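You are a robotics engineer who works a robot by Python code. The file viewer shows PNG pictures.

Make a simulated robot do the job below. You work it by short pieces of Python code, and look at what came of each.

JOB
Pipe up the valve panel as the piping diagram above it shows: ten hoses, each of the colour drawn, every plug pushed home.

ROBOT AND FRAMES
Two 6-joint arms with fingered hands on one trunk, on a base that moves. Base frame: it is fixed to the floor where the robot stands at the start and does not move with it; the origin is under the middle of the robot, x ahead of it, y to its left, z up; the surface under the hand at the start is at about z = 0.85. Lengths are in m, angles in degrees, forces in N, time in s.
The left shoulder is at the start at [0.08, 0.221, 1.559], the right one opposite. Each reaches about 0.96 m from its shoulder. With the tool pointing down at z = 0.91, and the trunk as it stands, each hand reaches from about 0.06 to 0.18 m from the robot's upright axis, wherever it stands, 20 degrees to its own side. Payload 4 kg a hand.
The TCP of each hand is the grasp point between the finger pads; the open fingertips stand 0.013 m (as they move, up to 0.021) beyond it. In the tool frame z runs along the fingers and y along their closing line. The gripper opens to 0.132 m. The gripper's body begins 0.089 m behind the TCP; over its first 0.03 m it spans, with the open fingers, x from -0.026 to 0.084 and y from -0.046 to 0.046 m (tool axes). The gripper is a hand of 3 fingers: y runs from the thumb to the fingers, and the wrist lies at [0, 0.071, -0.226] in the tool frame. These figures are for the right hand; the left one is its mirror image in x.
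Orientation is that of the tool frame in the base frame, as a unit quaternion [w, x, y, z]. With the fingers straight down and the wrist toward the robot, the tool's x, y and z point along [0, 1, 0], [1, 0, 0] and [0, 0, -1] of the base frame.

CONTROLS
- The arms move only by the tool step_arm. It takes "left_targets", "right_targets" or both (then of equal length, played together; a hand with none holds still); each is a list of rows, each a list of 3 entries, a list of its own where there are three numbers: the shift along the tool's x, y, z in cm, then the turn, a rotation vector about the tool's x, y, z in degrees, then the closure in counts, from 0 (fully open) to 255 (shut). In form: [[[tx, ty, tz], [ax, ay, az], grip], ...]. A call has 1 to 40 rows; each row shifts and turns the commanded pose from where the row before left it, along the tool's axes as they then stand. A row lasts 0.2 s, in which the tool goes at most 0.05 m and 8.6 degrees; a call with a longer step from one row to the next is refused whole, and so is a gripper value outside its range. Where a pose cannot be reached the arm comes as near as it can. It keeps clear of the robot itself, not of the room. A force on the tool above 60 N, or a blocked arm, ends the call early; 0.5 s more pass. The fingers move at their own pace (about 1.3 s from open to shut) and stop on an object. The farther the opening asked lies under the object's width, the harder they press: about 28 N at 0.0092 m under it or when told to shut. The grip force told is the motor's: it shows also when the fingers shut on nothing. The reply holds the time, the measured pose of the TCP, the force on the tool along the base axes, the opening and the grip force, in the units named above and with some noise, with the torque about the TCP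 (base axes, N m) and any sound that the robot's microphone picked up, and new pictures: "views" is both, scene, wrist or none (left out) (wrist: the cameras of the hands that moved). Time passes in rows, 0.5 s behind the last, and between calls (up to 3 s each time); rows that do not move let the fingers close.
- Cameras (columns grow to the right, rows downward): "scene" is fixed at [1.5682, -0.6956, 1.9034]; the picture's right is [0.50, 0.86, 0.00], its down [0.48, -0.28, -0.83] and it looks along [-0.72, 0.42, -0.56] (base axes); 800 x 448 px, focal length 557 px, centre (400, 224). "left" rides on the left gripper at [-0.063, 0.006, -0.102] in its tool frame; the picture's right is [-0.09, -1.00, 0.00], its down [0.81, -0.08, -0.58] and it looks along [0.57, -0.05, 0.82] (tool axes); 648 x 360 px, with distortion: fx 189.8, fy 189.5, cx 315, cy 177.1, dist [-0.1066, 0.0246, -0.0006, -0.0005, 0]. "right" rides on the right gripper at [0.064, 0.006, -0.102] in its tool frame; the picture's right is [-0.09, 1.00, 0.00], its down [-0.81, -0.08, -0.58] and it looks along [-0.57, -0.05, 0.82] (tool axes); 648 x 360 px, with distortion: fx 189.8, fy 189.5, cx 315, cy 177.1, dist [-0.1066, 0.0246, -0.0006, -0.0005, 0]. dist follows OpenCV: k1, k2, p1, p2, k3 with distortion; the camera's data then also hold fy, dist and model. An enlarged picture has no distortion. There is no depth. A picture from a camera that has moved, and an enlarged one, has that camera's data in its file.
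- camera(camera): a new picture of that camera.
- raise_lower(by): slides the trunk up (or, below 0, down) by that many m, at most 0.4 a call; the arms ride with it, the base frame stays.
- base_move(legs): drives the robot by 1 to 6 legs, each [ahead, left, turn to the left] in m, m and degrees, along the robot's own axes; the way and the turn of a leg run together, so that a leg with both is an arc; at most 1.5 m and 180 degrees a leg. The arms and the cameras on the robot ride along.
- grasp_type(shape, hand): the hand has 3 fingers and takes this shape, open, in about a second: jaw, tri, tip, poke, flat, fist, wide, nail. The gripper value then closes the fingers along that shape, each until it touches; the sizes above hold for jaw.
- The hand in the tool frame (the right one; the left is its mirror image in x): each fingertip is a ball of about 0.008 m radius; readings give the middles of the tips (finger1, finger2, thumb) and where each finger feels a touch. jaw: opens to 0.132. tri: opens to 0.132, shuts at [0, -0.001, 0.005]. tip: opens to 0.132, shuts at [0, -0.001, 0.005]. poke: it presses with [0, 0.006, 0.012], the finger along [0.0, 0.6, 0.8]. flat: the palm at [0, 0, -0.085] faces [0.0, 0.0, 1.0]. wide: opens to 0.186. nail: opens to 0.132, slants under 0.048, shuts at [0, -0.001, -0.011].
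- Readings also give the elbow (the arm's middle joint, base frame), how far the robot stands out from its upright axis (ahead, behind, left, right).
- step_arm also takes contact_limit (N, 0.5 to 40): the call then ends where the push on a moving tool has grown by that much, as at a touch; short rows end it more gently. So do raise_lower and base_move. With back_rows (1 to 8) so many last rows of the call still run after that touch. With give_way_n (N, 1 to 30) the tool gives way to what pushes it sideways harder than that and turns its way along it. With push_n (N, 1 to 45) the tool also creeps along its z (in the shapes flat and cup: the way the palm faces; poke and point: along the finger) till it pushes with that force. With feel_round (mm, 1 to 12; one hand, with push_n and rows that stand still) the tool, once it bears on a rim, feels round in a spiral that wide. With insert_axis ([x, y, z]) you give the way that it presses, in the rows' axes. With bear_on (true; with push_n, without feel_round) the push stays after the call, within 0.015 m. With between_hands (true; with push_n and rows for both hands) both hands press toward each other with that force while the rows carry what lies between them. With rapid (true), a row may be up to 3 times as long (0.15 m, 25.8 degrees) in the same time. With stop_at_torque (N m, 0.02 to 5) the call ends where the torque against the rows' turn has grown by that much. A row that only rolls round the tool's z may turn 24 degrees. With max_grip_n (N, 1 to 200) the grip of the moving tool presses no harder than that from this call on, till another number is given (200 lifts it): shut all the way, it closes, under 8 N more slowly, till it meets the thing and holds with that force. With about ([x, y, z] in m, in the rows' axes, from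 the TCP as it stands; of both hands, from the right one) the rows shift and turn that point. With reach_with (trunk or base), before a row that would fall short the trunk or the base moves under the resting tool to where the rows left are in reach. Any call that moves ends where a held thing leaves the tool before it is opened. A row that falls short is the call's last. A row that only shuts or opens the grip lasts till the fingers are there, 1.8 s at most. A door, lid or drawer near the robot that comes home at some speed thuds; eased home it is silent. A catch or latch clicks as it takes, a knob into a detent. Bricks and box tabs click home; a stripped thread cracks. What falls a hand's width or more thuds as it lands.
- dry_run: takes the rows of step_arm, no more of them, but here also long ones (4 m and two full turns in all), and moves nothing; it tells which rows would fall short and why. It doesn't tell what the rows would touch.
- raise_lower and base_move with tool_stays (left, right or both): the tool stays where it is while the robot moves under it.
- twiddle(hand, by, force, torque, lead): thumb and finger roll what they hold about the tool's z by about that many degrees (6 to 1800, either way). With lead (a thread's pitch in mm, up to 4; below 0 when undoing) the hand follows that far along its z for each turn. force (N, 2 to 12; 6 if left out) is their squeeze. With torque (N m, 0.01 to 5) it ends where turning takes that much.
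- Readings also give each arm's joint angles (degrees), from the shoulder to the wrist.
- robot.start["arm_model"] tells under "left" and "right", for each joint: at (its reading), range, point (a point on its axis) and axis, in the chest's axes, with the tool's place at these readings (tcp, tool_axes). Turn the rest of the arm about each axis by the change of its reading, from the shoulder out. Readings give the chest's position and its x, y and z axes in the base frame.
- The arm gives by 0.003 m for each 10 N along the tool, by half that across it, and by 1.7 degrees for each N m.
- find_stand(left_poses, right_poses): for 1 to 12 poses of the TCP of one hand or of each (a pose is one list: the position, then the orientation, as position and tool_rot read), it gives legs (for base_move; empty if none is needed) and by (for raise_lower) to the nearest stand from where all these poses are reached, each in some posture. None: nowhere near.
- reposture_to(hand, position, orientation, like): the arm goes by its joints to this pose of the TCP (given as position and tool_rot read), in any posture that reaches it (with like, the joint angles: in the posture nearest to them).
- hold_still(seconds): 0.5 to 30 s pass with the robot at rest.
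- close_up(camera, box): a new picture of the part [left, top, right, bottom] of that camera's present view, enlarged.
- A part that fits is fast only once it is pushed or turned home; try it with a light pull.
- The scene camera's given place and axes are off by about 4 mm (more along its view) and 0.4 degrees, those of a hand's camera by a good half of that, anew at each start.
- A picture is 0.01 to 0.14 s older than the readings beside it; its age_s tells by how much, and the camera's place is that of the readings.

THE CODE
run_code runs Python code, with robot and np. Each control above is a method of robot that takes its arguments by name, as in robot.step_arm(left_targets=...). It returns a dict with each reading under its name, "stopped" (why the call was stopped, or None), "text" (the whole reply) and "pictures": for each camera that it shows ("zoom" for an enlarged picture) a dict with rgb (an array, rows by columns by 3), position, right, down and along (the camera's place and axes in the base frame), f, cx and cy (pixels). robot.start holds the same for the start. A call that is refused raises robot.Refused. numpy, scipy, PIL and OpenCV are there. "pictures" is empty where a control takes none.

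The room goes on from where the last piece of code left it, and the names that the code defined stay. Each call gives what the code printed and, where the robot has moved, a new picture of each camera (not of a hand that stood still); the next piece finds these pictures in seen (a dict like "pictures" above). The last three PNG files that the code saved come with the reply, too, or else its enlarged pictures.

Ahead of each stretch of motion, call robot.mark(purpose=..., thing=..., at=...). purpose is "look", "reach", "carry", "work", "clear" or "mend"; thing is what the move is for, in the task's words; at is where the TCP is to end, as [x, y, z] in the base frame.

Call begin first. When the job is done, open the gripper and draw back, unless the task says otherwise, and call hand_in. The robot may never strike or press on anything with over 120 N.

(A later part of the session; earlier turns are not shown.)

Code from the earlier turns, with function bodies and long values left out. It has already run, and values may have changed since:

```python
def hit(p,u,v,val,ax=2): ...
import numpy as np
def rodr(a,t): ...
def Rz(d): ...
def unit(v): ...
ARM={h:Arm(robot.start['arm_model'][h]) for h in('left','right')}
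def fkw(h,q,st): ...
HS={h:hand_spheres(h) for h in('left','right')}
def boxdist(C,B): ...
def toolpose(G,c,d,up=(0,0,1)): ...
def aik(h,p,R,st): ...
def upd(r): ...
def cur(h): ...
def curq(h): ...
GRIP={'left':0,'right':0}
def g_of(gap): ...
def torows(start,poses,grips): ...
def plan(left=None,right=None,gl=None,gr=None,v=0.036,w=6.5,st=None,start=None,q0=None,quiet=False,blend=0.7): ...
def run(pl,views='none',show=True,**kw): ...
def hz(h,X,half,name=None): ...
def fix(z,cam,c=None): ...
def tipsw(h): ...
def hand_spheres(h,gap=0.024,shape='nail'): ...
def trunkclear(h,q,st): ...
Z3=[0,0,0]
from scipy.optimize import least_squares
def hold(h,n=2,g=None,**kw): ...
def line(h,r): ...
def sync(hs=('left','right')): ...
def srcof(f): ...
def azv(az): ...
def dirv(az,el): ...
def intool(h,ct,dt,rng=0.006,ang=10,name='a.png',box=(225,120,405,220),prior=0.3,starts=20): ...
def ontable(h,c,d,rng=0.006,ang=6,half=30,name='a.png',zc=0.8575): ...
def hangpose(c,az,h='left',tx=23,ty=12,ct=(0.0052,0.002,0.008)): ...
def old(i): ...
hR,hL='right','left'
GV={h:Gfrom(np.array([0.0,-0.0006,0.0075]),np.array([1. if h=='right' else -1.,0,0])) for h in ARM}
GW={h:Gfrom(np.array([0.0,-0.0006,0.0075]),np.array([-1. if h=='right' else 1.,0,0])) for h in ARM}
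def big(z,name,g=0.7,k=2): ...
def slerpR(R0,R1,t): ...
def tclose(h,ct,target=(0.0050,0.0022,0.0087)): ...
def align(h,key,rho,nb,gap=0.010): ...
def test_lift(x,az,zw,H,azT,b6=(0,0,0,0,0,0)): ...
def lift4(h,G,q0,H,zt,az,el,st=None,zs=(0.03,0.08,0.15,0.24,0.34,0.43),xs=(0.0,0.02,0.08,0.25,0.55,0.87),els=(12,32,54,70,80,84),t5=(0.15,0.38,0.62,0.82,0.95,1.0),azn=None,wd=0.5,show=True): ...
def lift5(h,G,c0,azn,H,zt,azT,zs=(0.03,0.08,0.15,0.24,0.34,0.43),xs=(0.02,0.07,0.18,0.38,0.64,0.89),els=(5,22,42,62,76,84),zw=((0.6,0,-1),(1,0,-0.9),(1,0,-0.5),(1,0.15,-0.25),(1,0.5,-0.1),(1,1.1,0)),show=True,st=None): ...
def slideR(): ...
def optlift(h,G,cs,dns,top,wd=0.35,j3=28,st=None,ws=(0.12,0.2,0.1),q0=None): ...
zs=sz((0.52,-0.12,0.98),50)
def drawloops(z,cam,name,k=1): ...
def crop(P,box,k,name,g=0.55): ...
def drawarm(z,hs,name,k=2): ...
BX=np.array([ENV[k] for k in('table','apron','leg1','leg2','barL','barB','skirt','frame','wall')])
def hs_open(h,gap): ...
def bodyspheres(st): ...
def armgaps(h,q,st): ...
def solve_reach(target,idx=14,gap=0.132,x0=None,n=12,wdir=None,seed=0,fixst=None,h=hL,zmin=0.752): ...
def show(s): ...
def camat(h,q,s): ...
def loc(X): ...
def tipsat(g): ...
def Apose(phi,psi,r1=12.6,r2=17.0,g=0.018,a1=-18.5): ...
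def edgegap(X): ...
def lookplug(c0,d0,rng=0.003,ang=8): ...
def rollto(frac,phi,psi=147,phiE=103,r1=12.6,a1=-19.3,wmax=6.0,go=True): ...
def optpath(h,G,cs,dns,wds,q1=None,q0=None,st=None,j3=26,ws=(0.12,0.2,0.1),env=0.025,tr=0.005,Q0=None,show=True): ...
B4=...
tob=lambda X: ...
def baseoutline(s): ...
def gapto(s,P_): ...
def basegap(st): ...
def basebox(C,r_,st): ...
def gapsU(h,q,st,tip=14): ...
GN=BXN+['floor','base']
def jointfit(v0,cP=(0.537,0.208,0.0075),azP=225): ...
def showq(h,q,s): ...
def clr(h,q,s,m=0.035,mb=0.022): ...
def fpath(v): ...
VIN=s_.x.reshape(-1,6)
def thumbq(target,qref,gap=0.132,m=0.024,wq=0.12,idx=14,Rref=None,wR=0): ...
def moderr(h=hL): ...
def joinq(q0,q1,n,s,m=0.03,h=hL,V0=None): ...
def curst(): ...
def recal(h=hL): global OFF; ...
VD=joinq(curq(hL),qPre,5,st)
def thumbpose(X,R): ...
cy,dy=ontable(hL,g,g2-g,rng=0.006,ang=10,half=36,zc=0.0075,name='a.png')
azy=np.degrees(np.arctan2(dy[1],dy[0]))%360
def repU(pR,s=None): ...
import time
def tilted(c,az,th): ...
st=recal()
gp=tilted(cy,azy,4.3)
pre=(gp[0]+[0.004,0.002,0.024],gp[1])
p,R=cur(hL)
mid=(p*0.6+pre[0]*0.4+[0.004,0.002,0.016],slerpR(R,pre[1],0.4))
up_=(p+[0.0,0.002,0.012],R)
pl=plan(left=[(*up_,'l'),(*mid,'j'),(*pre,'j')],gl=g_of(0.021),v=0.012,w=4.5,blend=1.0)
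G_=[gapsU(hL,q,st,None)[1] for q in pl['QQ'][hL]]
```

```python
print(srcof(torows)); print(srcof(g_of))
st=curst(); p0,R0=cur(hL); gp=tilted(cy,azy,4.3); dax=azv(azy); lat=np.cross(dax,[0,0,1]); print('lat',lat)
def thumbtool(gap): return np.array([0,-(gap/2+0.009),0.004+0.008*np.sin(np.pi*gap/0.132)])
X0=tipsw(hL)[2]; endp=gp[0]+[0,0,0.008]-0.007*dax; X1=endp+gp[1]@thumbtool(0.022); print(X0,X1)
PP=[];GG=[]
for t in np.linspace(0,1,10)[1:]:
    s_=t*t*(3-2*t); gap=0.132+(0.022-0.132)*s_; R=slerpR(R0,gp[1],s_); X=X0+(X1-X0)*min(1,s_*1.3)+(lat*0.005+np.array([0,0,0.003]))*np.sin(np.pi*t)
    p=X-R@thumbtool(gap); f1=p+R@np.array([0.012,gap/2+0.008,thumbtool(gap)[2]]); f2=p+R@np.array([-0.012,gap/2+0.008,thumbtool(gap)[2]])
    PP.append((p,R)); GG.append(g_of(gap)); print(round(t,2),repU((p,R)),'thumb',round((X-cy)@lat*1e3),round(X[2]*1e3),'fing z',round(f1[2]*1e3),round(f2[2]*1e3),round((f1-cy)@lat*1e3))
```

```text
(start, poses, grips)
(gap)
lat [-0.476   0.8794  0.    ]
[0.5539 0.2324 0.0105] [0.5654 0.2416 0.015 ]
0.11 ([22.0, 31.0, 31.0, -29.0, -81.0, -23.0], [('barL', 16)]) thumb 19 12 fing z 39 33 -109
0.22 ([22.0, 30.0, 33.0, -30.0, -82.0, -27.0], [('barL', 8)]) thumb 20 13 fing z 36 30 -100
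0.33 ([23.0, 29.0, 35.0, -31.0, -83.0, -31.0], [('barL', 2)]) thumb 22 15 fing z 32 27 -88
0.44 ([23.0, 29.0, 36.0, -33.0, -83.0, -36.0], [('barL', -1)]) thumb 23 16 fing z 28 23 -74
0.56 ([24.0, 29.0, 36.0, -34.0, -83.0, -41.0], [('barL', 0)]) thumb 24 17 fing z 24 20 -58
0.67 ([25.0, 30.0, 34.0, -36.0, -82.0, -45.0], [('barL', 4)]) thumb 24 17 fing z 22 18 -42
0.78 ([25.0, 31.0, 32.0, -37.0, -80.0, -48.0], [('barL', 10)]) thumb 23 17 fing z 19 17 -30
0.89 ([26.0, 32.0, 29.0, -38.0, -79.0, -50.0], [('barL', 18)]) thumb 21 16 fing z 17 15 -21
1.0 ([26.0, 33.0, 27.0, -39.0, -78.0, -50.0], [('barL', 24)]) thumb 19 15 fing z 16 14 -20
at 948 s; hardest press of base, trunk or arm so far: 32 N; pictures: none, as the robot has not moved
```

```python
PP=[];GG=[]
for t in np.linspace(0,1,10)[1:]:
    s_=t*t*(3-2*t); gap=0.132+(0.022-0.132)*s_; R=slerpR(R0,gp[1],s_); X=X0+(X1-X0)*min(1,s_*1.3)+(lat*0.005+np.array([0,0,0.003]))*np.sin(np.pi*t)-dax*0.016*np.sin(np.pi*t)
    p=X-R@thumbtool(gap); PP.append((p,R)); GG.append(int(g_of(gap))); print(repU((p,R)))
rows=torows((p0,R0),PP,GG); print(np.round([r_[0] for r_ in rows],2).tolist(),GG)
assert all(gapsU(hL,aik(hL,*x,st)[0],st,None)[1][4]>0.015 for x in PP)
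robot.mark(purpose='mend',thing='yellow hose on the floor: take its plug',at=PP[-1][0].tolist())
r=upd(robot.step_arm(left_targets=rows)); GRIP[hL]=GG[-1]; line(hL,r); sync((hL,)); print(tipsw(hL),curq(hL))
cy,dy=ontable(hL,cy,dy,rng=0.004,ang=6,half=36,zc=0.0075,name='a.png')
```

```text
([22.0, 33.0, 27.0, -30.0, -79.0, -23.0], [])
([23.0, 34.0, 26.0, -31.0, -79.0, -25.0], [])
([23.0, 34.0, 26.0, -32.0, -79.0, -30.0], [])
([24.0, 34.0, 26.0, -33.0, -79.0, -34.0], [])
([25.0, 35.0, 25.0, -35.0, -79.0, -39.0], [])
([26.0, 35.0, 24.0, -37.0, -78.0, -43.0], [])
([26.0, 35.0, 24.0, -38.0, -77.0, -46.0], [])
([26.0, 34.0, 24.0, -39.0, -77.0, -49.0], [])
([26.0, 33.0, 27.0, -39.0, -78.0, -50.0], [('barL', 24)])
[[0.44, -0.08, 0.0], [0.43, -0.4, -0.07], [0.31, -0.64, -0.14], [0.2, -0.81, -0.14], [0.07, -0.88, -0.05], [-0.08, -0.83, 0.07], [-0.44, -0.66, 0.19], [-0.56, -0.38, 0.2], [-0.58, -0.02, 0.12]] [10, 29, 57, 90, 125, 159, 186, 206, 213]
left t 950.4 F [0.6, 0.3, -0.6] M [-0.01, -0.02, -0.02] gap 0.0262 grip 0.1 tips [[-0.0126, 0.02, 0.0053], [0.0116, 0.0191, 0.0033], [0.0003, -0.0192, 0.0034]] touch None  []
[[0.5725 0.202  0.0159]
 [0.593  0.2142 0.0198]
 [0.5648 0.2424 0.0188]] [ 25.6  32.1  28.  -38.8 -78.2 -49.9]
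plug [0.5674 0.2222 0.0075] [-0.8809 -0.4733  0.    ] 0.67 | free z [0.5692 0.2235 0.0044] 0.76
at 950 s; hardest press of base, trunk or arm so far: 32 N; pictures: scene, left, a.png
```

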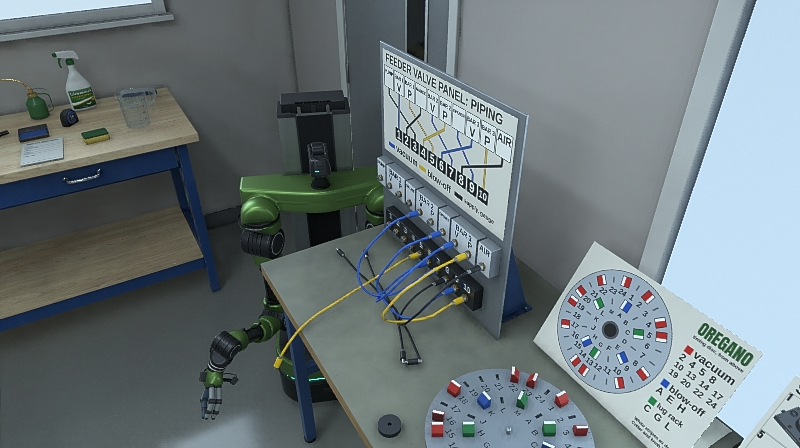

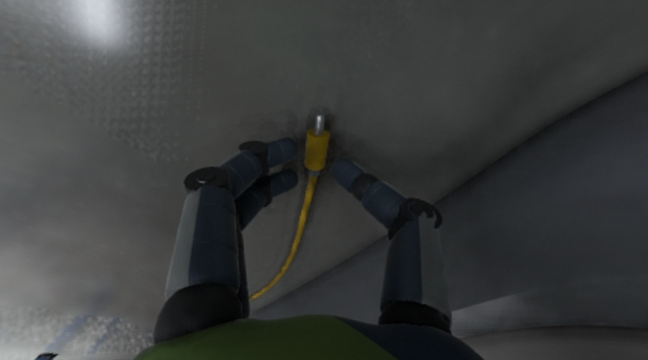

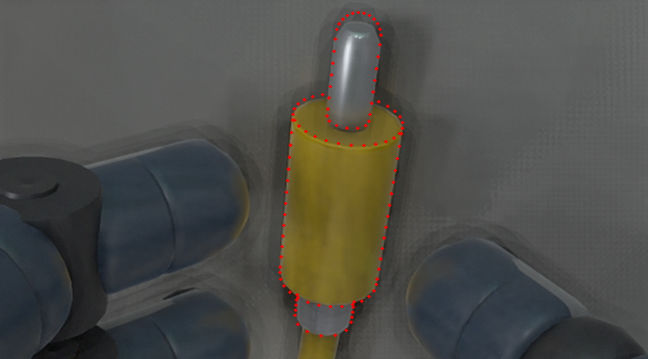

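```python
st=recal(); c_t=np.array([0.5686,0.2230,0.0055]); 
for th in (4.3,5,5.5): print(th,repU(tilted(c_t,azy,th)),repU(tilted(c_t-[0,0,0.003],azy,th)))
gp=tilted(c_t,azy,5.0); p,R=cur(hL)
PP=[(gp[0]+[0,0,0.006]-0.003*dax,gp[1]),(gp[0]+[0,0,0.003]-0.001*dax,gp[1]),(gp[0],gp[1]),(gp[0]-[0,0,0.002],gp[1]),(gp[0]-[0,0,0.004],gp[1])]
print([repU(x) for x in PP])
rows=torows((p,R),PP,[int(g_of(0.018))]*5); print(np.round([r_[0] for r_ in rows],2).tolist())
assert all(repU(x)!='none' for x in PP[:4])
r=upd(robot.step_arm(left_targets=rows,contact_limit=2.0)); GRIP[hL]=rows[-1][2]; line(hL,r); print(r['stopped']); sync((hL,)); print(tipsw(hL),curq(hL))
ct,dt,_=intool(hL,-GV[hL][0].T@GV[hL][1],GV[hL][0].T[:,0],rng=0.003,ang=8,box=(250,100,390,178))
```

```text
model err mm [-0.1  0.9 -0.5] deg [0.02 0.01 0.01] elbow [0.3136 0.1304 0.4519] [-0.9 -0.   1.1] q [ 25.6  32.1  28.  -38.8 -78.2 -49.9]
4.3 ([25.0, 34.0, 23.0, -39.0, -76.0, -48.0], []) none
5 ([25.0, 32.0, 26.0, -39.0, -77.0, -48.0], [('barL', 20)]) ([25.0, 34.0, 22.0, -39.0, -75.0, -47.0], [])
5.5 ([25.0, 31.0, 27.0, -39.0, -77.0, -48.0], [('barL', 15)]) ([25.0, 33.0, 24.0, -40.0, -75.0, -47.0], [('barL', 22)])
[([25.0, 31.0, 29.0, -39.0, -78.0, -50.0], [('barL', 14)]), ([25.0, 32.0, 28.0, -39.0, -77.0, -49.0], [('barL', 16)]), ([25.0, 32.0, 26.0, -39.0, -77.0, -48.0], [('barL', 20)]), ([25.0, 33.0, 24.0, -39.0, -76.0, -47.0], [('barL', 26)]), ([25.0, 34.0, 21.0, -40.0, -74.0, -46.0], [])]
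[[-0.33, 0.03, 0.3], [-0.23, 0.0, 0.28], [-0.13, 0.0, 0.29], [-0.02, -0.0, 0.2], [-0.02, -0.0, 0.2]]
left t 951.9 F [-0.4, -1.3, 4.3] M [-0.07, 0.02, -0.03] gap 0.017 grip 0.1 tips [[-0.0117, 0.0149, 0.0049], [0.0114, 0.0167, 0.0049], [0.0002, -0.0178, 0.0041]] touch [[-0.0164, 0.0144, 0.0137], None, [-0.0052, -0.0193, 0.0145]] stopped in row 5 (left hand): the force on the tool changed by as much []
stopped in row 5 (left hand): the force on the tool changed by as much as was asked; the commanded pose now lies on the row's line, as far along as the tool got
[[0.5666 0.2033 0.009 ]
 [0.5877 0.2126 0.0108]
 [0.5616 0.2377 0.0107]] [ 25.4  32.3  26.1 -39.1 -76.7 -49.1]
left in tool [-1.4 -0.1  8.6] dir [-0.993  0.021 -0.117] score 0.62
at 952 s; hardest press of base, trunk or arm so far: 32 N; pictures: scene, left, a.png
```

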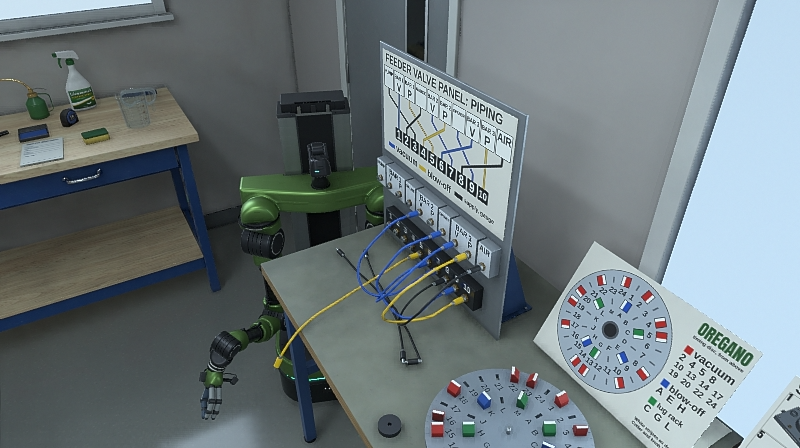

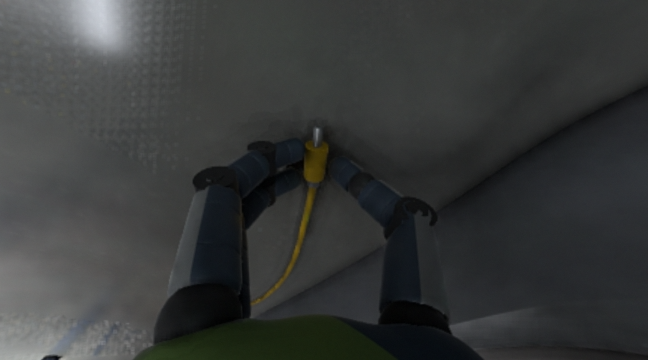

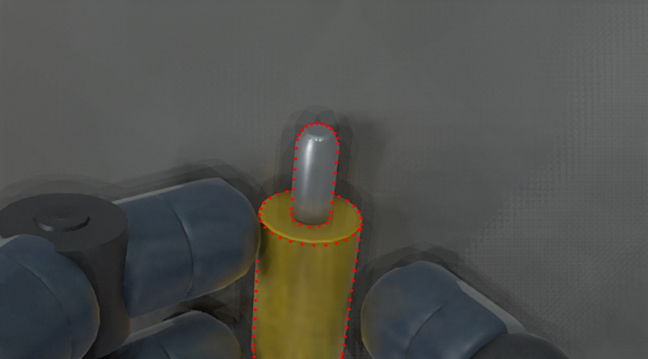

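```python
st=recal(); p,R=cur(hL); cnow=p+R@ct; print(cnow)
Rv=toolpose(GV[hL],cnow,azv(azy))[1]; print('tilt now',np.degrees(np.arccos(-R[2,2])))
endp=p+dax*0.0185+[0,0,-0.0007]; print(repU((endp,Rv)))
PP=[(p+(endp-p)*t,slerpR(R,Rv,t)) for t in (0.15,0.4,0.65,0.88,1,1)]; print([repU(x) for x in PP])
assert all(repU(x)!='none' for x in PP)
r=hold(hL,1,255,max_grip_n=3); line(hL,r)
rows=torows((p,R),PP,[255]*6)
r=upd(robot.step_arm(left_targets=rows,push_n=3)); line(hL,r); print(r['stopped']); sync((hL,)); print(tipsw(hL),curq(hL),'tilt',np.degrees(np.arccos(-cur(hL)[1][2,2])))
ct,dt,_=intool(hL,ct,(-1,0,0),rng=0.003,ang=8,box=(250,120,390,198))
```

```text
model err mm [ 0.8 -1.2  0. ] deg [0.03 0.12 0.03] elbow [0.3169 0.1278 0.4539] [ 1.7 -2.7  2.8] q [ 25.4  32.3  26.1 -39.1 -76.7 -49.1]
[0.5688 0.2215 0.0061]
tilt now 4.5723073650354875
([25.0, 32.0, 26.0, -37.0, -80.0, -52.0], [('barL', 21)])
[([25.0, 33.0, 26.0, -39.0, -77.0, -49.0], [('barL', 22)]), ([25.0, 32.0, 26.0, -38.0, -78.0, -50.0], [('barL', 21)]), ([25.0, 32.0, 26.0, -37.0, -79.0, -51.0], [('barL', 21)]), ([25.0, 32.0, 26.0, -37.0, -79.0, -52.0], [('barL', 21)]), ([25.0, 32.0, 26.0, -37.0, -80.0, -52.0], [('barL', 21)]), ([25.0, 32.0, 26.0, -37.0, -80.0, -52.0], [('barL', 21)])]
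left t 952.7 F [-0.11, -1.67, 4.77] M [-0.11, 0.04, 0.02] gap 0.0095 grip 3.2 tips [[-0.0121, 0.0143, 0.0064], [0.0123, 0.0132, 0.0052], [0.0007, -0.0144, 0.0035]] touch [[-0.0153, 0.0109, 0.0115], [0.0106, 0.0066, 0.0065], [-0.0008, -0.0067, 0.0053]]  []
left t 954.3 F [0.9, 0.0, 1.1] M [0.03, -0.03, -0.04] gap 0.0085 grip 2.9 tips [[-0.0121, 0.0143, 0.0064], [0.0123, 0.0132, 0.0052], [0.0007, -0.0144, 0.0035]] touch [[-0.012, 0.0064, 0.0058], [0.0112, 0.0063, 0.0061], [0.0002, -0.0072, 0.0052]]  []
None
[[0.5501 0.1948 0.0094]
 [0.5711 0.2073 0.0107]
 [0.5478 0.2261 0.0124]] [ 25.3  31.2  28.4 -36.7 -80.2 -52.8] tilt 0.3971496396763219
left in tool [-0.5 -0.3  9.7] dir [-0.999  0.02  -0.048] score 0.76
at 954 s; hardest press of base, trunk or arm so far: 32 N; pictures: scene, left, a.png
```

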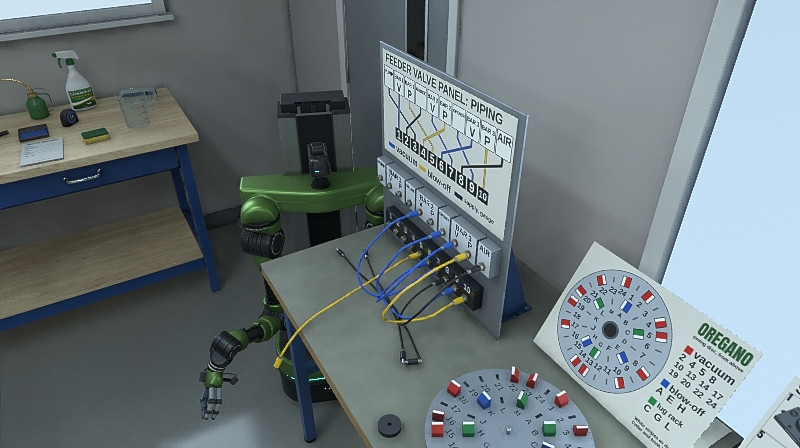

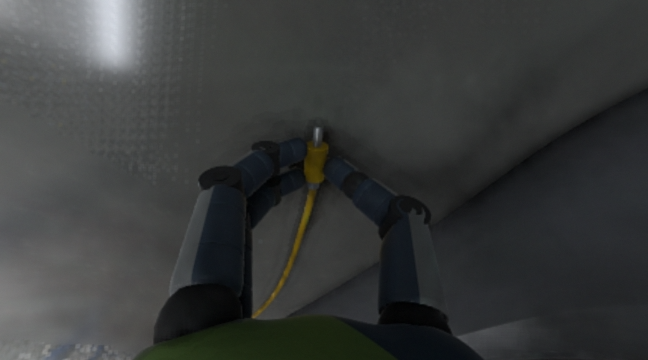

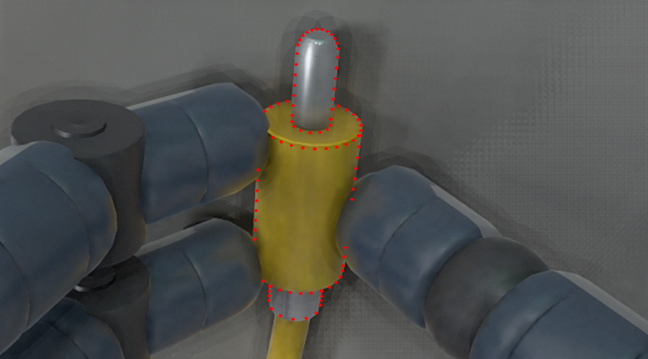

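```python
p,R=cur(hL); g=int(g_of(0.0185))
rows=[[Z3,Z3,g],[[0,0,0.2],Z3,g],[[0,0,0.2],Z3,g],[[0,0,0.15],Z3,g]]
r=upd(robot.step_arm(left_targets=rows,contact_limit=3.0)); GRIP[hL]=g; line(hL,r); print(r['stopped'])
r=hold(hL,3,push_n=3); line(hL,r); sync((hL,)); print(tipsw(hL),curq(hL))
ct,dt,_=intool(hL,ct-[0,0,0.002],(-1,0,0),rng=0.003,ang=8,box=(250,120,390,198))
```

```text
left t 956.1 F [-0.3, 0.7, 0.6] M [0.02, 0.03, 0.0] gap 0.0202 grip 3.3 tips [[-0.0127, 0.0177, 0.004], [0.0122, 0.0162, 0.0046], [-0.0005, -0.0159, 0.0028]] touch None stopped in row 3 (left hand): the force on the tool changed by as much []
stopped in row 3 (left hand): the force on the tool changed by as much as was asked; the commanded pose now lies on the row's line, as far along as the tool got
left t 957.4 F [-1.52, -0.52, 4.75] M [0.05, 0.09, 0.04] gap 0.0181 grip 0.1 tips [[-0.011, 0.0169, 0.0053], [0.0123, 0.0168, 0.0048], [-0.0011, -0.0172, 0.0044]] touch [[-0.0125, 0.0161, 0.0141], [0.0094, 0.0157, 0.0139], [-0.0004, -0.0195, 0.0146]]  []
[[0.5508 0.1926 0.0093]
 [0.5713 0.2037 0.0098]
 [0.5434 0.2273 0.0102]] [ 25.3  31.8  26.9 -36.8 -79.8 -52.4]
left in tool [-0.2 -0.8  8.5] dir [-0.999 -0.027 -0.047] score 0.82
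at 957 s; hardest press of base, trunk or arm so far: 32 N; pictures: scene, left, a.png
```

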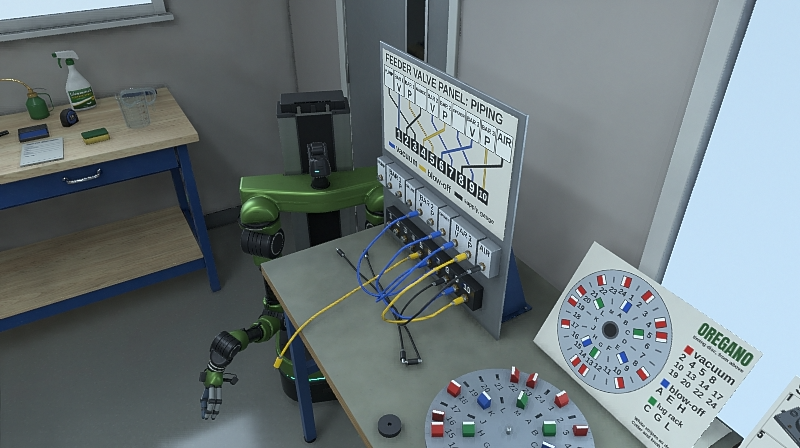

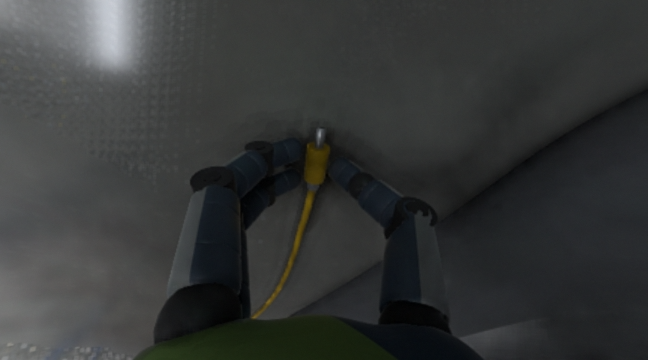

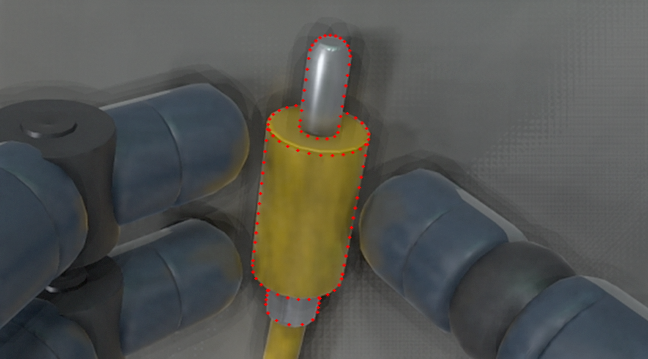

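```python
st=curst()
for q in list(VD[::-1])+list(VIN[::-1]):
    p,R,P_,A_=fkw(hL,q,st); u=Rz(st[2]).T@(p-np.array([st[0],st[1],0])); print(q.round(),p.round(3),'rel',u.round(3),'z',R[:,2].round(2),'x',R[:,0].round(2),'elb',P_[2].round(2))
print(cur(hR)[0],curq(hR)); print(BX.round(3))
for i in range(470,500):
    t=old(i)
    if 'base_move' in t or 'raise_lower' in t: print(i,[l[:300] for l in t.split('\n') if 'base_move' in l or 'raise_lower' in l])
```

```text
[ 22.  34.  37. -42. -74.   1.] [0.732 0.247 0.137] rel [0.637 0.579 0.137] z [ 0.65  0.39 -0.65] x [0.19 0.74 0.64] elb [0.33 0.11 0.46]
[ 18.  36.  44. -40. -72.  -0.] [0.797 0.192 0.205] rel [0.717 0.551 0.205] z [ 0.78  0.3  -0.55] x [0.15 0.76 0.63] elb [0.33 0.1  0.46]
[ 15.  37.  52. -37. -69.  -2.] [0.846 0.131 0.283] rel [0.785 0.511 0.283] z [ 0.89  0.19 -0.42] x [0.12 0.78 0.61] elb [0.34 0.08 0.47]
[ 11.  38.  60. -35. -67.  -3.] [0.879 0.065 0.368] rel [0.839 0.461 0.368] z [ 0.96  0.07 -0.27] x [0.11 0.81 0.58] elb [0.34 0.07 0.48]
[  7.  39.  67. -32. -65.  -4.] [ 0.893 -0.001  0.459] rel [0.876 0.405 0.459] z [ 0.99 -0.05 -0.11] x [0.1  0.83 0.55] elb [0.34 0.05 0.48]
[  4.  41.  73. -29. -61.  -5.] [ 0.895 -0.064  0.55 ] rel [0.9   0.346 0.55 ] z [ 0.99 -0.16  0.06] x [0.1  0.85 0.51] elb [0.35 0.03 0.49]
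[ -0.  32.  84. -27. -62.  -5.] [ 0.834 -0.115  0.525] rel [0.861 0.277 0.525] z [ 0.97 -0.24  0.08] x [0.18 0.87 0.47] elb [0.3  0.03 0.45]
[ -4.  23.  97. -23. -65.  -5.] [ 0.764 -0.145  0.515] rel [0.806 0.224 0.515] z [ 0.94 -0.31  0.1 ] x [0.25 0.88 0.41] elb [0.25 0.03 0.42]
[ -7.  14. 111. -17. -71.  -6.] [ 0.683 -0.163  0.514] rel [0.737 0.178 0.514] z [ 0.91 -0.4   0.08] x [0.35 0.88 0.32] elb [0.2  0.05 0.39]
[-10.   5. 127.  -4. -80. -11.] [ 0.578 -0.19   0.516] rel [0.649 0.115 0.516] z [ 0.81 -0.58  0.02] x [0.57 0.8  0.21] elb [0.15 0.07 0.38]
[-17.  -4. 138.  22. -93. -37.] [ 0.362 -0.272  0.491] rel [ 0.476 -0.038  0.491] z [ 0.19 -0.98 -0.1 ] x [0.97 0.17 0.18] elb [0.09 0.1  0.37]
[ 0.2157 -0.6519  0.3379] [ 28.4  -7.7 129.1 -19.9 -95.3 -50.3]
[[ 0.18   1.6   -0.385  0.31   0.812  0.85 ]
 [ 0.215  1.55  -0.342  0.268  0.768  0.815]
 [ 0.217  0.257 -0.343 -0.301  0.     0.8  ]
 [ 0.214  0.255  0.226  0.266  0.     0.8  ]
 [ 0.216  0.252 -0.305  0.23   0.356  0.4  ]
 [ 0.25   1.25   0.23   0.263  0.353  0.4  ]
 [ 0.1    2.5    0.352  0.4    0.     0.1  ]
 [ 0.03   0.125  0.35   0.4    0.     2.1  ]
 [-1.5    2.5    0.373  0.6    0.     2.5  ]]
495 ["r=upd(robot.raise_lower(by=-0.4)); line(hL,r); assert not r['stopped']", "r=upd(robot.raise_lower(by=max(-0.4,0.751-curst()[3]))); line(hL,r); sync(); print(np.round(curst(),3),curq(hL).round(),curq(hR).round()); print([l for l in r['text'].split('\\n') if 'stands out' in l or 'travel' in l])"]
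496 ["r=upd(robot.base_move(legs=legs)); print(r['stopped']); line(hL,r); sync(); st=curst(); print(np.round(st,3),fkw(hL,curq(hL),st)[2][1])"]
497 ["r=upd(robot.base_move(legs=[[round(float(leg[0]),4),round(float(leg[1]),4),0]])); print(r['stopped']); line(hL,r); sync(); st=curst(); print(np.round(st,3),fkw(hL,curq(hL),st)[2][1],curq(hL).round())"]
at 957 s; hardest press of base, trunk or arm so far: 32 N; pictures: none, as the robot has not moved
```

```python
st0=recal(); G=GV[hL]; HS[hL]=hand_spheres(hL,0.011,'jaw'); S2=(-0.43,-0.06,-10.0,st0[3])
def plugof(q,s,G=G,h=hL):
    p_,R_=fkw(h,q,s)[:2]; F=R_@G[0].T; return p_-F@G[1],F[:,0],R_
def qfor(c,dn,s,qref,wd=1.0,m=0.04,wc=(1,1,1),wq=0.05,show=True,zdir=None):
    def f(q):
        c_,d_,R_=plugof(q,s); o=[(c_-c)*1e3*np.array(wc),(d_-dn)*57*wd,np.minimum(gapsU(hL,q,s,None)[1]-m,0)*2e3,np.minimum(ARM[hL].margin(q)-10,0)*3,(q-qref)*wq,[min(trunkclear(hL,q,s)-0.01,0)*1e3]]
        if zdir is not None: o.append((R_[:,2]-zdir)*10)
        return np.concatenate(o)
    q=least_squares(f,qref).x; c_,d_,R_=plugof(q,s); g=gapsU(hL,q,s,None)[1]
    if show: print(c_.round(3),'d',d_.round(2),'z',R_[:,2].round(2),q.round().tolist(),GN[g.argmin()],round(g.min(),3),'tr',round(trunkclear(hL,q,s),3))
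    return q
UP=np.array([0,0,1.0])
for ref in ([10,42,73,20,-70,60],[10,42,73,-30,-70,90],[10,42,73,60,-70,20],[10,42,73,-60,-70,130]):
    qA=qfor(np.array([0.72,-0.08,0.50]),unit([-0.3,0,1]),st0,np.array(ref,float),wd=0.5,m=0.03,wc=(0.1,0.1,1))
for ref in ([-10,0,130,20,-90,60],[-10,0,130,-20,-90,100]):
    for z_ in (0.5,0.7,0.91): qH=qfor(np.array([0.05,-0.16,z_]),UP,S2,np.array(ref,float),wd=0.4)
```

```text
model err mm [0.5 0.3 1.1] deg [0.03 0.02 0.  ] elbow [0.3134 0.1313 0.4509] [0.2 2.8 1.8] q [ 25.3  31.8  26.9 -36.8 -79.8 -52.4]
[ 0.721 -0.082  0.5  ] d [-0.28 -0.02  0.96] z [ 0.5  -0.86  0.13] [25.0, 34.0, 68.0, 89.0, -103.0, -5.0] barL 0.03 tr 0.294
[ 0.746 -0.08   0.501] d [ 0.08 -0.02  1.  ] z [ 0.47  0.88 -0.02] [-16.0, 39.0, 62.0, -79.0, -60.0, 162.0] barL 0.03 tr 0.272
[ 0.722 -0.081  0.5  ] d [-0.28 -0.01  0.96] z [ 0.5  -0.86  0.14] [25.0, 34.0, 67.0, 90.0, -103.0, -6.0] barL 0.03 tr 0.294
[ 0.746 -0.08   0.501] d [ 0.07 -0.03  1.  ] z [ 0.47  0.88 -0.01] [-16.0, 39.0, 62.0, -80.0, -60.0, 162.0] barL 0.03 tr 0.272
[ 0.052 -0.162  0.502] d [ 0.44 -0.27  0.86] z [ 0.12 -0.93 -0.35] [0.0, 11.0, 115.0, 100.0, -106.0, 68.0] base 0.038 tr 0.144
[ 0.05 -0.16  0.7 ] d [-0.  0.  1.] z [ 0.44 -0.9   0.  ] [-1.0, 18.0, 137.0, 93.0, -91.0, 65.0] base 0.055 tr 0.186
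[ 0.05 -0.16  0.91] d [-0. -0.  1.] z [0.99 0.15 0.  ] [-55.0, 55.0, 137.0, -35.0, -100.0, 83.0] table 0.135 tr 0.195
[ 0.05 -0.16  0.5 ] d [ 0.04 -0.    1.  ] z [ 0.72  0.69 -0.03] [-61.0, 12.0, 104.0, -81.0, -77.0, 152.0] base 0.04 tr 0.063
[ 0.05 -0.16  0.7 ] d [ 0. -0.  1.] z [ 0.95  0.31 -0.  ] [-59.0, 19.0, 137.0, -50.0, -74.0, 108.0] base 0.055 tr 0.087
[ 0.05 -0.16  0.91] d [-0.01  0.01  1.  ] z [0.99 0.15 0.01] [-56.0, 55.0, 137.0, -35.0, -99.0, 83.0] table 0.135 tr 0.193
at 957 s; hardest press of base, trunk or arm so far: 32 N; pictures: none, as the robot has not moved
```

```python
def lerpS(a,b_,t): return tuple(x+(y-x)*t for x,y in zip(a,b_))
q0=curq(hL); c0=plugof(q0,st0)[0]; HP=np.array([0.05,-0.165]); S2=(-0.44,-0.06,-10.0,st0[3])
# (state, target, weights, direction, weight)
SP=[(st0,c0+[0.02,-0.003,0.03],(0.1,0.3,1),dirv(208,10),0.15),(st0,(0.62,0.18,0.12),(0.03,0.1,0.6),dirv(208,30),0.08),(st0,(0.68,0.12,0.25),(0.02,0.05,0.4),dirv(200,45),0.08),(st0,(0.72,0.03,0.39),(0.02,0.03,0.3),dirv(190,60),0.08),(st0,(0.74,-0.05,0.51),(0.02,0.03,0.5),dirv(180,70),0.1),
    (S2,(0.27,-0.10,0.55),(0.2,0.1,0.3),dirv(180,70),0.08),(S2,(0.15,-0.13,0.63),(0.4,0.2,0.4),dirv(180,70),0.1),(S2,(0.08,-0.15,0.76),(0.6,0.3,0.6),dirv(180,80),0.1),(S2,(0.07,-0.16,0.91),(1,0.5,1),UP,0.1),(S2,(*HP,0.72),(0.6,0.6,0.6),UP,0.1),(S2,(*HP,0.497),(1,1,1),UP,0.2)]
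def optU(q0,SP,V0,iB=None,m=0.028,ws=np.array([0.15,0.15,0.08,0.12,0.2,0.1]),nf=30):
    n=len(SP)
    def f(v):
        V=v.reshape(n,6); o=[]
        for i,(q,(s,c,wc,dn,wd)) in enumerate(zip(V,SP)):
            c_,d_,R_=plugof(q,s); g=gapsU(hL,q,s,None)[1]; g[9]+=0.05; o+=[(c_-np.array(c))*1e3*np.array(wc),(d_-dn)*57*wd,np.minimum(g-m,0)*2e3,np.minimum(ARM[hL].margin(q)-9,0)*3,[min(q[2]-24,0)*3,min(trunkclear(hL,q,s)-0.01,0)*1e3]]
        if iB is not None:
            for t in (0.25,0.5,0.75,1): o.append(np.minimum(gapsU(hL,V[iB],lerpS(SP[iB][0],SP[iB+1][0],t),None)[1]-0.035,0)*2e3)
        o.append((np.diff(np.vstack([q0,V]),axis=0)*ws*2).ravel()); return np.concatenate(o)
    s_=least_squares(f,np.array(V0,float).ravel(),max_nfev=nf); V=s_.x.reshape(n,6)
    for q,sp in zip(V,SP):
        c_,d_,R_=plugof(q,sp[0]); g=gapsU(hL,q,sp[0],None)[1]; print(c_.round(3),'d',d_.round(2),'z',R_[:,2].round(1),q.round().astype(int).tolist(),GN[g.argmin()],round(g.min(),3))
    print('cost',round(s_.cost)); return V
qA=np.array([10,40,70,15,-60,55.]); V0=[q0+(qA-q0)*t for t in(0.08,0.25,0.5,0.75,1)]+[[5,28,90,30,-70,60],[0,20,115,40,-75,65],[-10,25,135,45,-75,70],[-15,55,137,40,-85,70],[-10,20,135,55,-80,70],[-5,10,112,80,-90,70]]
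t0=time.time(); VO=optU(q0,SP,V0,iB=4); print(time.time()-t0)
```

```text
[0.584 0.21  0.037] d [-0.75 -0.66 -0.04] z [ 0.1 -0.  -1. ] [26, 34, 31, -30, -86, -46] barL 0.03
[0.702 0.171 0.12 ] d [-0.44 -0.88 -0.17] z [ 0.4 -0.  -0.9] [24, 35, 43, -17, -88, -27] barB 0.028
[0.802 0.104 0.25 ] d [-0.07 -1.    0.01] z [ 0.7 -0.1 -0.7] [21, 37, 57, 1, -89, -4] table 0.044
[ 0.84 -0.    0.39] d [ 0.12 -0.91  0.4 ] z [ 0.8 -0.1 -0.5] [16, 39, 71, 18, -90, 19] table 0.044
[ 0.815 -0.118  0.51 ] d [ 0.17 -0.68  0.71] z [ 0.8 -0.3 -0.5] [9, 42, 82, 35, -92, 40] table 0.044
[ 0.274 -0.1    0.551] d [ 0.17 -0.43  0.89] z [ 0.8 -0.5 -0.4] [0, 26, 112, 53, -94, 55] base 0.08
[ 0.151 -0.133  0.631] d [ 0.07 -0.25  0.97] z [ 0.7 -0.7 -0.2] [-1, 20, 131, 67, -95, 65] base 0.06
[ 0.081 -0.153  0.76 ] d [-0.16 -0.07  0.99] z [ 0.6 -0.8  0. ] [-2, 29, 138, 80, -92, 68] table 0.091
[ 0.07  -0.159  0.909] d [-0.45  0.07  0.89] z [ 0.5 -0.8  0.3] [-4, 45, 135, 79, -87, 64] table 0.101
[ 0.051 -0.165  0.72 ] d [-0.12 -0.06  0.99] z [ 0.5 -0.9  0. ] [-3, 23, 138, 86, -94, 65] base 0.067
[ 0.05  -0.165  0.497] d [ 0.3  -0.25  0.92] z [ 0.4 -0.8 -0.4] [-3, 4, 126, 84, -98, 60] base 0.028
cost 305
8.28990650177002
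at 957 s; hardest press of base, trunk or arm so far: 32 N; pictures: none, as the robot has not moved
```

```python
HS[hR]=hand_spheres(hR,0.036,'jaw'); cB=np.array([0.055,-0.175,0.03]); qR0=curq(hR)
def repR(pR,s,h=hR):
    a=aik(h,pR[0],pR[1],s)
    if not a: return 'none'
    g=gapsU(h,a[0],s,None)[1]; return a[0].round().tolist(),[(n_,int(x*1e3)) for n_,x in zip(GN,g) if x<0.05],round(trunkclear(h,a[0],s),3)
for az in (-19,-5,10):
    gp=hangpose(cB,az,hR,tx=26); pre=(gp[0]+0.044*gp[1][:,0]-0.022*gp[1][:,2],gp[1]); print(az,gp[1][:,0].round(2),gp[1][:,2].round(2),repR(gp,S2),repR(pre,S2))
    w=(gp[0]+0.12*gp[1][:,0]-0.05*gp[1][:,2],gp[1]); print('  wait',w[0].round(3),repR(w,S2))
print(qR0, fkw(hR,qR0,S2)[0]); print([(basegap(lerpS(st0,S2,t))*1e3).round().tolist()+[round(gapto(lerpS(st0,S2,t),B4),3)] for t in (0,0.25,0.5,0.75,1)])
plA=plan(left=[(*fkw(hL,q,st0)[:2],'j') for q in VO[:5]],v=0.046,w=8,blend=1.5); G_=[gapsU(hL,q,st0,None)[1] for q in plA['QQ'][hL]]; print([(GN[np.delete(g,9).argmin()],int(np.delete(g,9).min()*1e3)) for g in G_]); print([np.linalg.norm(r_[0]).round(1) for r_ in plA['rows'][hL]])
```

```text
-19 [-0.85  0.29 -0.43] [ 0.47  0.06 -0.88] ([-34.0, 7.0, 67.0, -38.0, -80.0, -31.0], [('floor', 42), ('base', -23)], np.float64(0.085)) ([-39.0, 1.0, 75.0, -37.0, -84.0, -29.0], [('floor', 42), ('base', -37)], np.float64(0.059))
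  wait [-0.07  -0.147  0.031] ([-49.0, -7.0, 81.0, -35.0, -89.0, -20.0], [('floor', 34), ('base', -57)], np.float64(0.052))
-5 [-0.9   0.08 -0.43] [ 0.44  0.17 -0.88] ([-32.0, 4.0, 71.0, -39.0, -71.0, -45.0], [('floor', 42), ('base', -26)], np.float64(0.076)) ([-35.0, -3.0, 79.0, -39.0, -73.0, -43.0], [('floor', 42), ('base', -40)], np.float64(0.053))
  wait [-0.074 -0.178  0.031] ([-42.0, -13.0, 87.0, -38.0, -76.0, -36.0], [('floor', 34), ('base', -60)], np.float64(0.063))
10 [-0.89 -0.16 -0.43] [ 0.38  0.28 -0.88] ([-28.0, 2.0, 73.0, -37.0, -60.0, -61.0], [('floor', 42), ('base', -27)], np.float64(0.071)) ([-29.0, -6.0, 82.0, -37.0, -61.0, -61.0], [('floor', 42), ('base', -40)], np.float64(0.05))
  wait [-0.068 -0.211  0.031] ([-30.0, -17.0, 90.0, -38.0, -59.0, -57.0], [('floor', 34), ('base', -55)], np.float64(0.06))
[ 28.4  -7.7 129.1 -19.9 -95.3 -50.3] [-0.051  -0.5805  0.3386]
[[87.0, 146.0, 120.0, 0.051], [169.0, 185.0, 124.0, 0.078], [253.0, 247.0, 128.0, 0.099], [337.0, 322.0, 133.0, 0.147], [422.0, 405.0, 138.0, 0.219]]
left 19 rows {'margin': (23.4, 18, 'J4'), 'env': (0.02, 0, 37, 'barL'), 'trunk': 0.287, 'jump': 6} end [  9.  42.  82.  35. -92.  40.]
arm-arm (0.302, 18)
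[('barL', 20), ('barL', 24), ('barL', 28), ('barB', 31), ('barB', 25), ('barB', 26), ('barB', 32), ('barB', 39), ('table', 44), ('table', 44), ('table', 44), ('table', 44), ('table', 44), ('table', 44), ('table', 44), ('table', 44), ('table', 44), ('table', 44), ('table', 44)]
[np.float64(0.6), np.float64(1.9), np.float64(3.3), np.float64(3.6), np.float64(4.0), np.float64(4.1), np.float64(4.2), np.float64(4.3), np.float64(4.3), np.float64(4.4), np.float64(4.5), np.float64(4.5), np.float64(4.5), np.float64(4.5), np.float64(4.5), np.float64(4.5), np.float64(4.6), np.float64(3.4), np.float64(1.1)]
at 957 s; hardest press of base, trunk or arm so far: 32 N; pictures: none, as the robot has not moved
```

```python
HP=np.array([0.125,-0.16])
SP=SP[:5]+[(S2,(0.30,-0.11,0.54),(0.2,0.1,0.3),dirv(180,70),0.08),(S2,(0.17,-0.14,0.62),(0.4,0.2,0.4),dirv(180,70),0.1),(S2,(0.115,-0.155,0.76),(0.8,0.3,0.6),dirv(180,80),0.1),(S2,(0.115,-0.16,0.915),(1,0.5,1),UP,0.12),(S2,(0.118,-0.16,0.72),(0.6,0.6,0.6),UP,0.1),(S2,(*HP,0.497),(1,1,1),UP,0.2)]
VO=optU(q0,SP,VO,iB=4)
cB=np.array([0.13,-0.17,0.03])
for az in (-19,-5,10):
    gp=hangpose(cB,az,hR,tx=26); pre=(gp[0]+0.044*gp[1][:,0]-0.022*gp[1][:,2],gp[1]); print(az,repR(gp,S2),repR(pre,S2))
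    w=(pre[0]+[-0.03,-0.12,0.08],gp[1]); print('  wait',w[0].round(3),repR(w,S2))
```

```text
[0.576 0.21  0.037] d [-0.78 -0.63 -0.  ] z [ 0. -0. -1.] [27, 33, 31, -30, -87, -49] barL 0.028
[0.68  0.162 0.12 ] d [-0.61 -0.79 -0.1 ] z [ 0.3 -0.1 -0.9] [24, 36, 43, -18, -92, -38] barB 0.028
[0.776 0.097 0.25 ] d [-0.4  -0.91  0.08] z [ 0.6 -0.3 -0.7] [25, 38, 57, 5, -95, -27] barB 0.04
[ 0.81  -0.029  0.39 ] d [-0.38 -0.84  0.37] z [ 0.7 -0.5 -0.5] [20, 40, 68, 27, -98, -14] table 0.044
[ 0.764 -0.196  0.51 ] d [-0.46 -0.61  0.64] z [ 0.6 -0.7 -0.3] [10, 42, 77, 46, -99, 1] table 0.044
[ 0.3   -0.109  0.54 ] d [-0.36 -0.43  0.83] z [ 0.6 -0.8 -0.1] [6, 31, 93, 65, -101, 12] leg2 0.072
[ 0.171 -0.143  0.621] d [-0.43 -0.18  0.88] z [ 0.5 -0.9  0.1] [3, 23, 114, 81, -102, 22] base 0.068
[ 0.115 -0.156  0.76 ] d [-0.55 -0.    0.83] z [ 0.4 -0.9  0.2] [2, 31, 124, 89, -98, 31] table 0.063
[ 0.115 -0.159  0.914] d [-0.66  0.11  0.74] z [ 0.3 -0.8  0.4] [0, 48, 120, 90, -90, 36] table 0.039
[ 0.118 -0.16   0.72 ] d [-0.33  0.04  0.94] z [ 0.4 -0.9  0.2] [1, 27, 121, 94, -96, 38] base 0.084
[ 0.125 -0.16   0.497] d [ 0.11 -0.09  0.99] z [ 0.4 -0.9 -0.1] [2, 12, 107, 92, -100, 37] base 0.039
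cost 259
-19 ([-31.0, 21.0, 48.0, -39.0, -74.0, -30.0], [('floor', 42), ('base', 13)], np.float64(0.157)) ([-35.0, 13.0, 60.0, -38.0, -79.0, -30.0], [('floor', 42), ('base', -16)], np.float64(0.11))
  wait [ 0.052 -0.282  0.119] ([-20.0, -2.0, 91.0, -37.0, -83.0, -52.0], [('base', -3)], np.float64(0.064))
-5 ([-29.0, 17.0, 53.0, -40.0, -65.0, -44.0], [('floor', 42), ('base', 0)], np.float64(0.142)) ([-31.0, 8.0, 65.0, -39.0, -69.0, -45.0], [('floor', 42), ('base', -21)], np.float64(0.095))
  wait [ 0.052 -0.294  0.119] ([-15.0, -4.0, 94.0, -33.0, -72.0, -69.0], [('base', -4)], np.float64(0.058))
10 ([-26.0, 15.0, 57.0, -38.0, -55.0, -60.0], [('floor', 42), ('base', -6)], np.float64(0.135)) ([-26.0, 6.0, 69.0, -37.0, -58.0, -62.0], [('floor', 42), ('base', -24)], np.float64(0.09))
  wait [ 0.055 -0.306  0.119] ([-8.0, -4.0, 94.0, -26.0, -62.0, -89.0], [('base', -4)], np.float64(0.058))
at 957 s; hardest press of base, trunk or arm so far: 32 N; pictures: none, as the robot has not moved
```

```python
plA=plan(left=[(*fkw(hL,q,st0)[:2],'j') for q in VO[:5]],gl=255,v=0.047,w=8.2,blend=1.5,quiet=True); G_=[gapsU(hL,q,st0,None)[1] for q in plA['QQ'][hL]]; print([(GN[np.delete(g,9).argmin()],int(np.delete(g,9).min()*1e3)) for g in G_]); assert min(np.delete(g,9).min() for g in G_)>0.015
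print([int(gapsU(hL,VO[4],lerpS(st0,S2,t),None)[1].min()*1e3) for t in np.linspace(0,1,9)])
d_=robot.dry_run(left_targets=plA['rows'][hL]); print(d_['text'][:300])
r=hold(hL,1,255,push_n=3,max_grip_n=7); line(hL,r); sync((hL,)); ct,dt,_=intool(hL,(0,0,0.008),(-1,0,0),rng=0.002,ang=4,box=(250,120,390,198),starts=8)
if ct[2]<0.0092:
    plA=plan(left=[(*fkw(hL,q,st0)[:2],'j') for q in VO[:5]],gl=255,v=0.047,w=8.2,blend=1.5,quiet=True)
    robot.mark(purpose='mend',thing='yellow hose: lift it from the floor and bring it out from under the table',at=plA['end'][hL][0].tolist())
    r=run(plA,show=False); line(hL,r); print(r['stopped']); sync((hL,)); ct,dt,_=intool(hL,ct,dt,rng=0.002,ang=6,box=(250,120,390,198),starts=8,name='b.png'); print(curq(hL))
```

```text
[('barL', 20), ('barL', 24), ('barL', 28), ('barB', 24), ('barB', 23), ('barB', 24), ('barB', 24), ('barB', 31), ('barB', 42), ('table', 44), ('table', 44), ('table', 44), ('table', 44), ('table', 44), ('table', 44), ('table', 44), ('table', 44), ('table', 44), ('table', 44)]
[44, 49, 34, 34, 50, 64, 69, 59, 34]
every row is in reach
left fingertips at the last pose, as now bent (base frame): [[0.769, -0.197, 0.53], [0.78, -0.182, 0.514], [0.752, -0.197, 0.498]]
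left t 958.3 F [0.0, 1.3, 1.5] M [0.01, 0.0, -0.03] gap 0.0108 grip 7.1 tips [[-0.0121, 0.0128, 0.0051], [0.0118, 0.0134, 0.0051], [0.0005, -0.0151, 0.0036]] touch [[-0.0107, 0.0065, 0.005], [0.011, 0.0061, 0.0049], [-0.0007, -0.01, 0.0076]]  []
left in tool [-0.6 -1.1  9. ] dir [-0.998 -0.019 -0.053] score 0.77
left t 962.7 F [0.3, -0.4, 0.1] M [-0.02, 0.0, -0.02] gap 0.0109 grip 7.5 tips [[-0.0116, 0.0109, 0.0048], [0.0117, 0.0095, 0.0035], [0.0003, -0.0097, 0.0018]] touch None  []
None
left in tool [-0.1 -1.1  8.7] dir [-0.975 -0.188 -0.118] score 0.15
[  9.8  41.7  77.4  46.5 -99.2   1.2]
at 964 s; hardest press of base, trunk or arm so far: 32 N; pictures: scene, left, a.png, b.png
```

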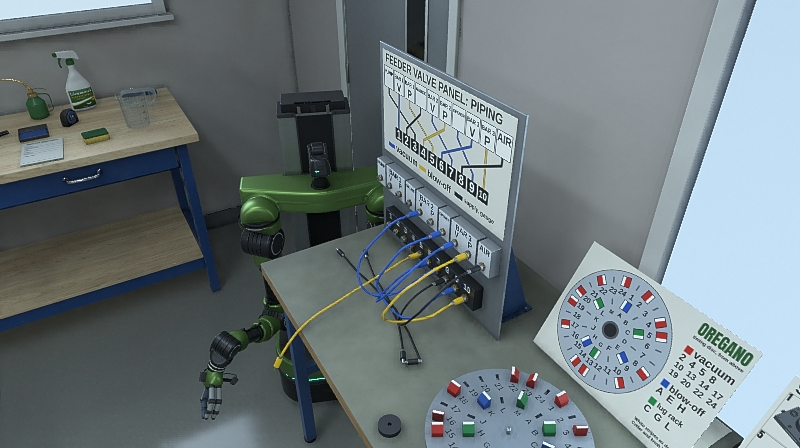

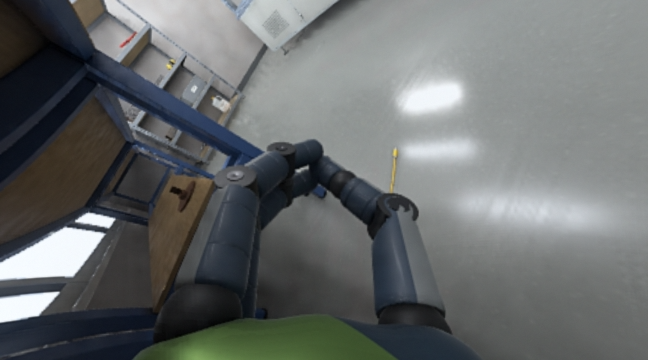

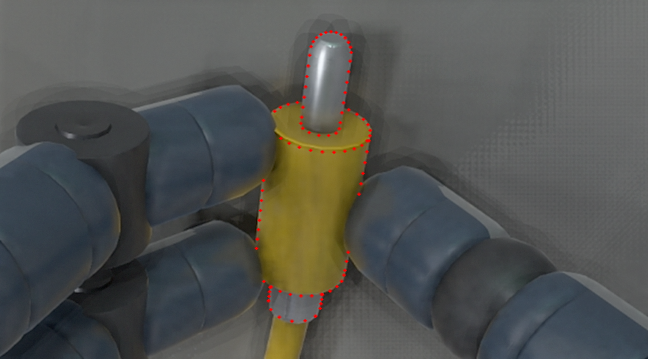

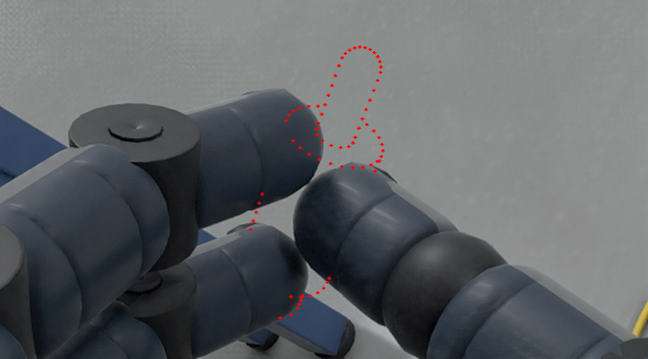

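```python
Pl=robot.camera(camera=hL)['pictures'][hL]; plf=fix(Pl,hL); big(Pl,'c.png',0.8,2)
for u,v in ((395,153),(393,170),(391,190)): print(hit(plf,u,v,0.005,2).round(3))
g=hit(plf,395,153,0.0075,2); zr=hz(hL,g,45); big(zr,'a.png',0.8,2)
zs=robot.close_up(camera='scene',box=[250,330,450,448])['pictures']['zoom']; big(zs,'b.png',0.8,1.3); print(cur(hL))
```

```text
[ 0.962 -0.509  0.005]
[ 0.956 -0.44   0.005]
[ 0.948 -0.365  0.005]
Traceback (most recent call last):
  File "code529", line 4, in <module>
    zs=robot.close_up(camera='scene',box=[250,330,450,448])['pictures']['zoom']; big(zs,'b.png',0.8,1.3); print(cur(hL))
                                                                                 ~~~^^^^^^^^^^^^^^^^^^^^
  File "code263", line 3, in big
    def big(z,name,g=0.7,k=2): Image.fromarray((255*(z['rgb']/255.)**g).astype(np.uint8)).resize((z['rgb'].shape[1]*k,z['rgb'].shape[0]*k),Image.LANCZOS).save(name)
                               ~~~~~~~~~~~~~~~~~~~~~~~~~~~~~~~~~~~~~~~~~~~~~~~~~~~~~~~~~~~~~~~~~^^^^^^^^^^^^^^^^^^^^^^^^^^^^^^^^^^^^^^^^^^^^^^^^^^^^^^^^^
TypeError: 'float' object cannot be interpreted as an integer
at 964 s; hardest press of base, trunk or arm so far: 32 N; pictures: c.png, a.png
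```

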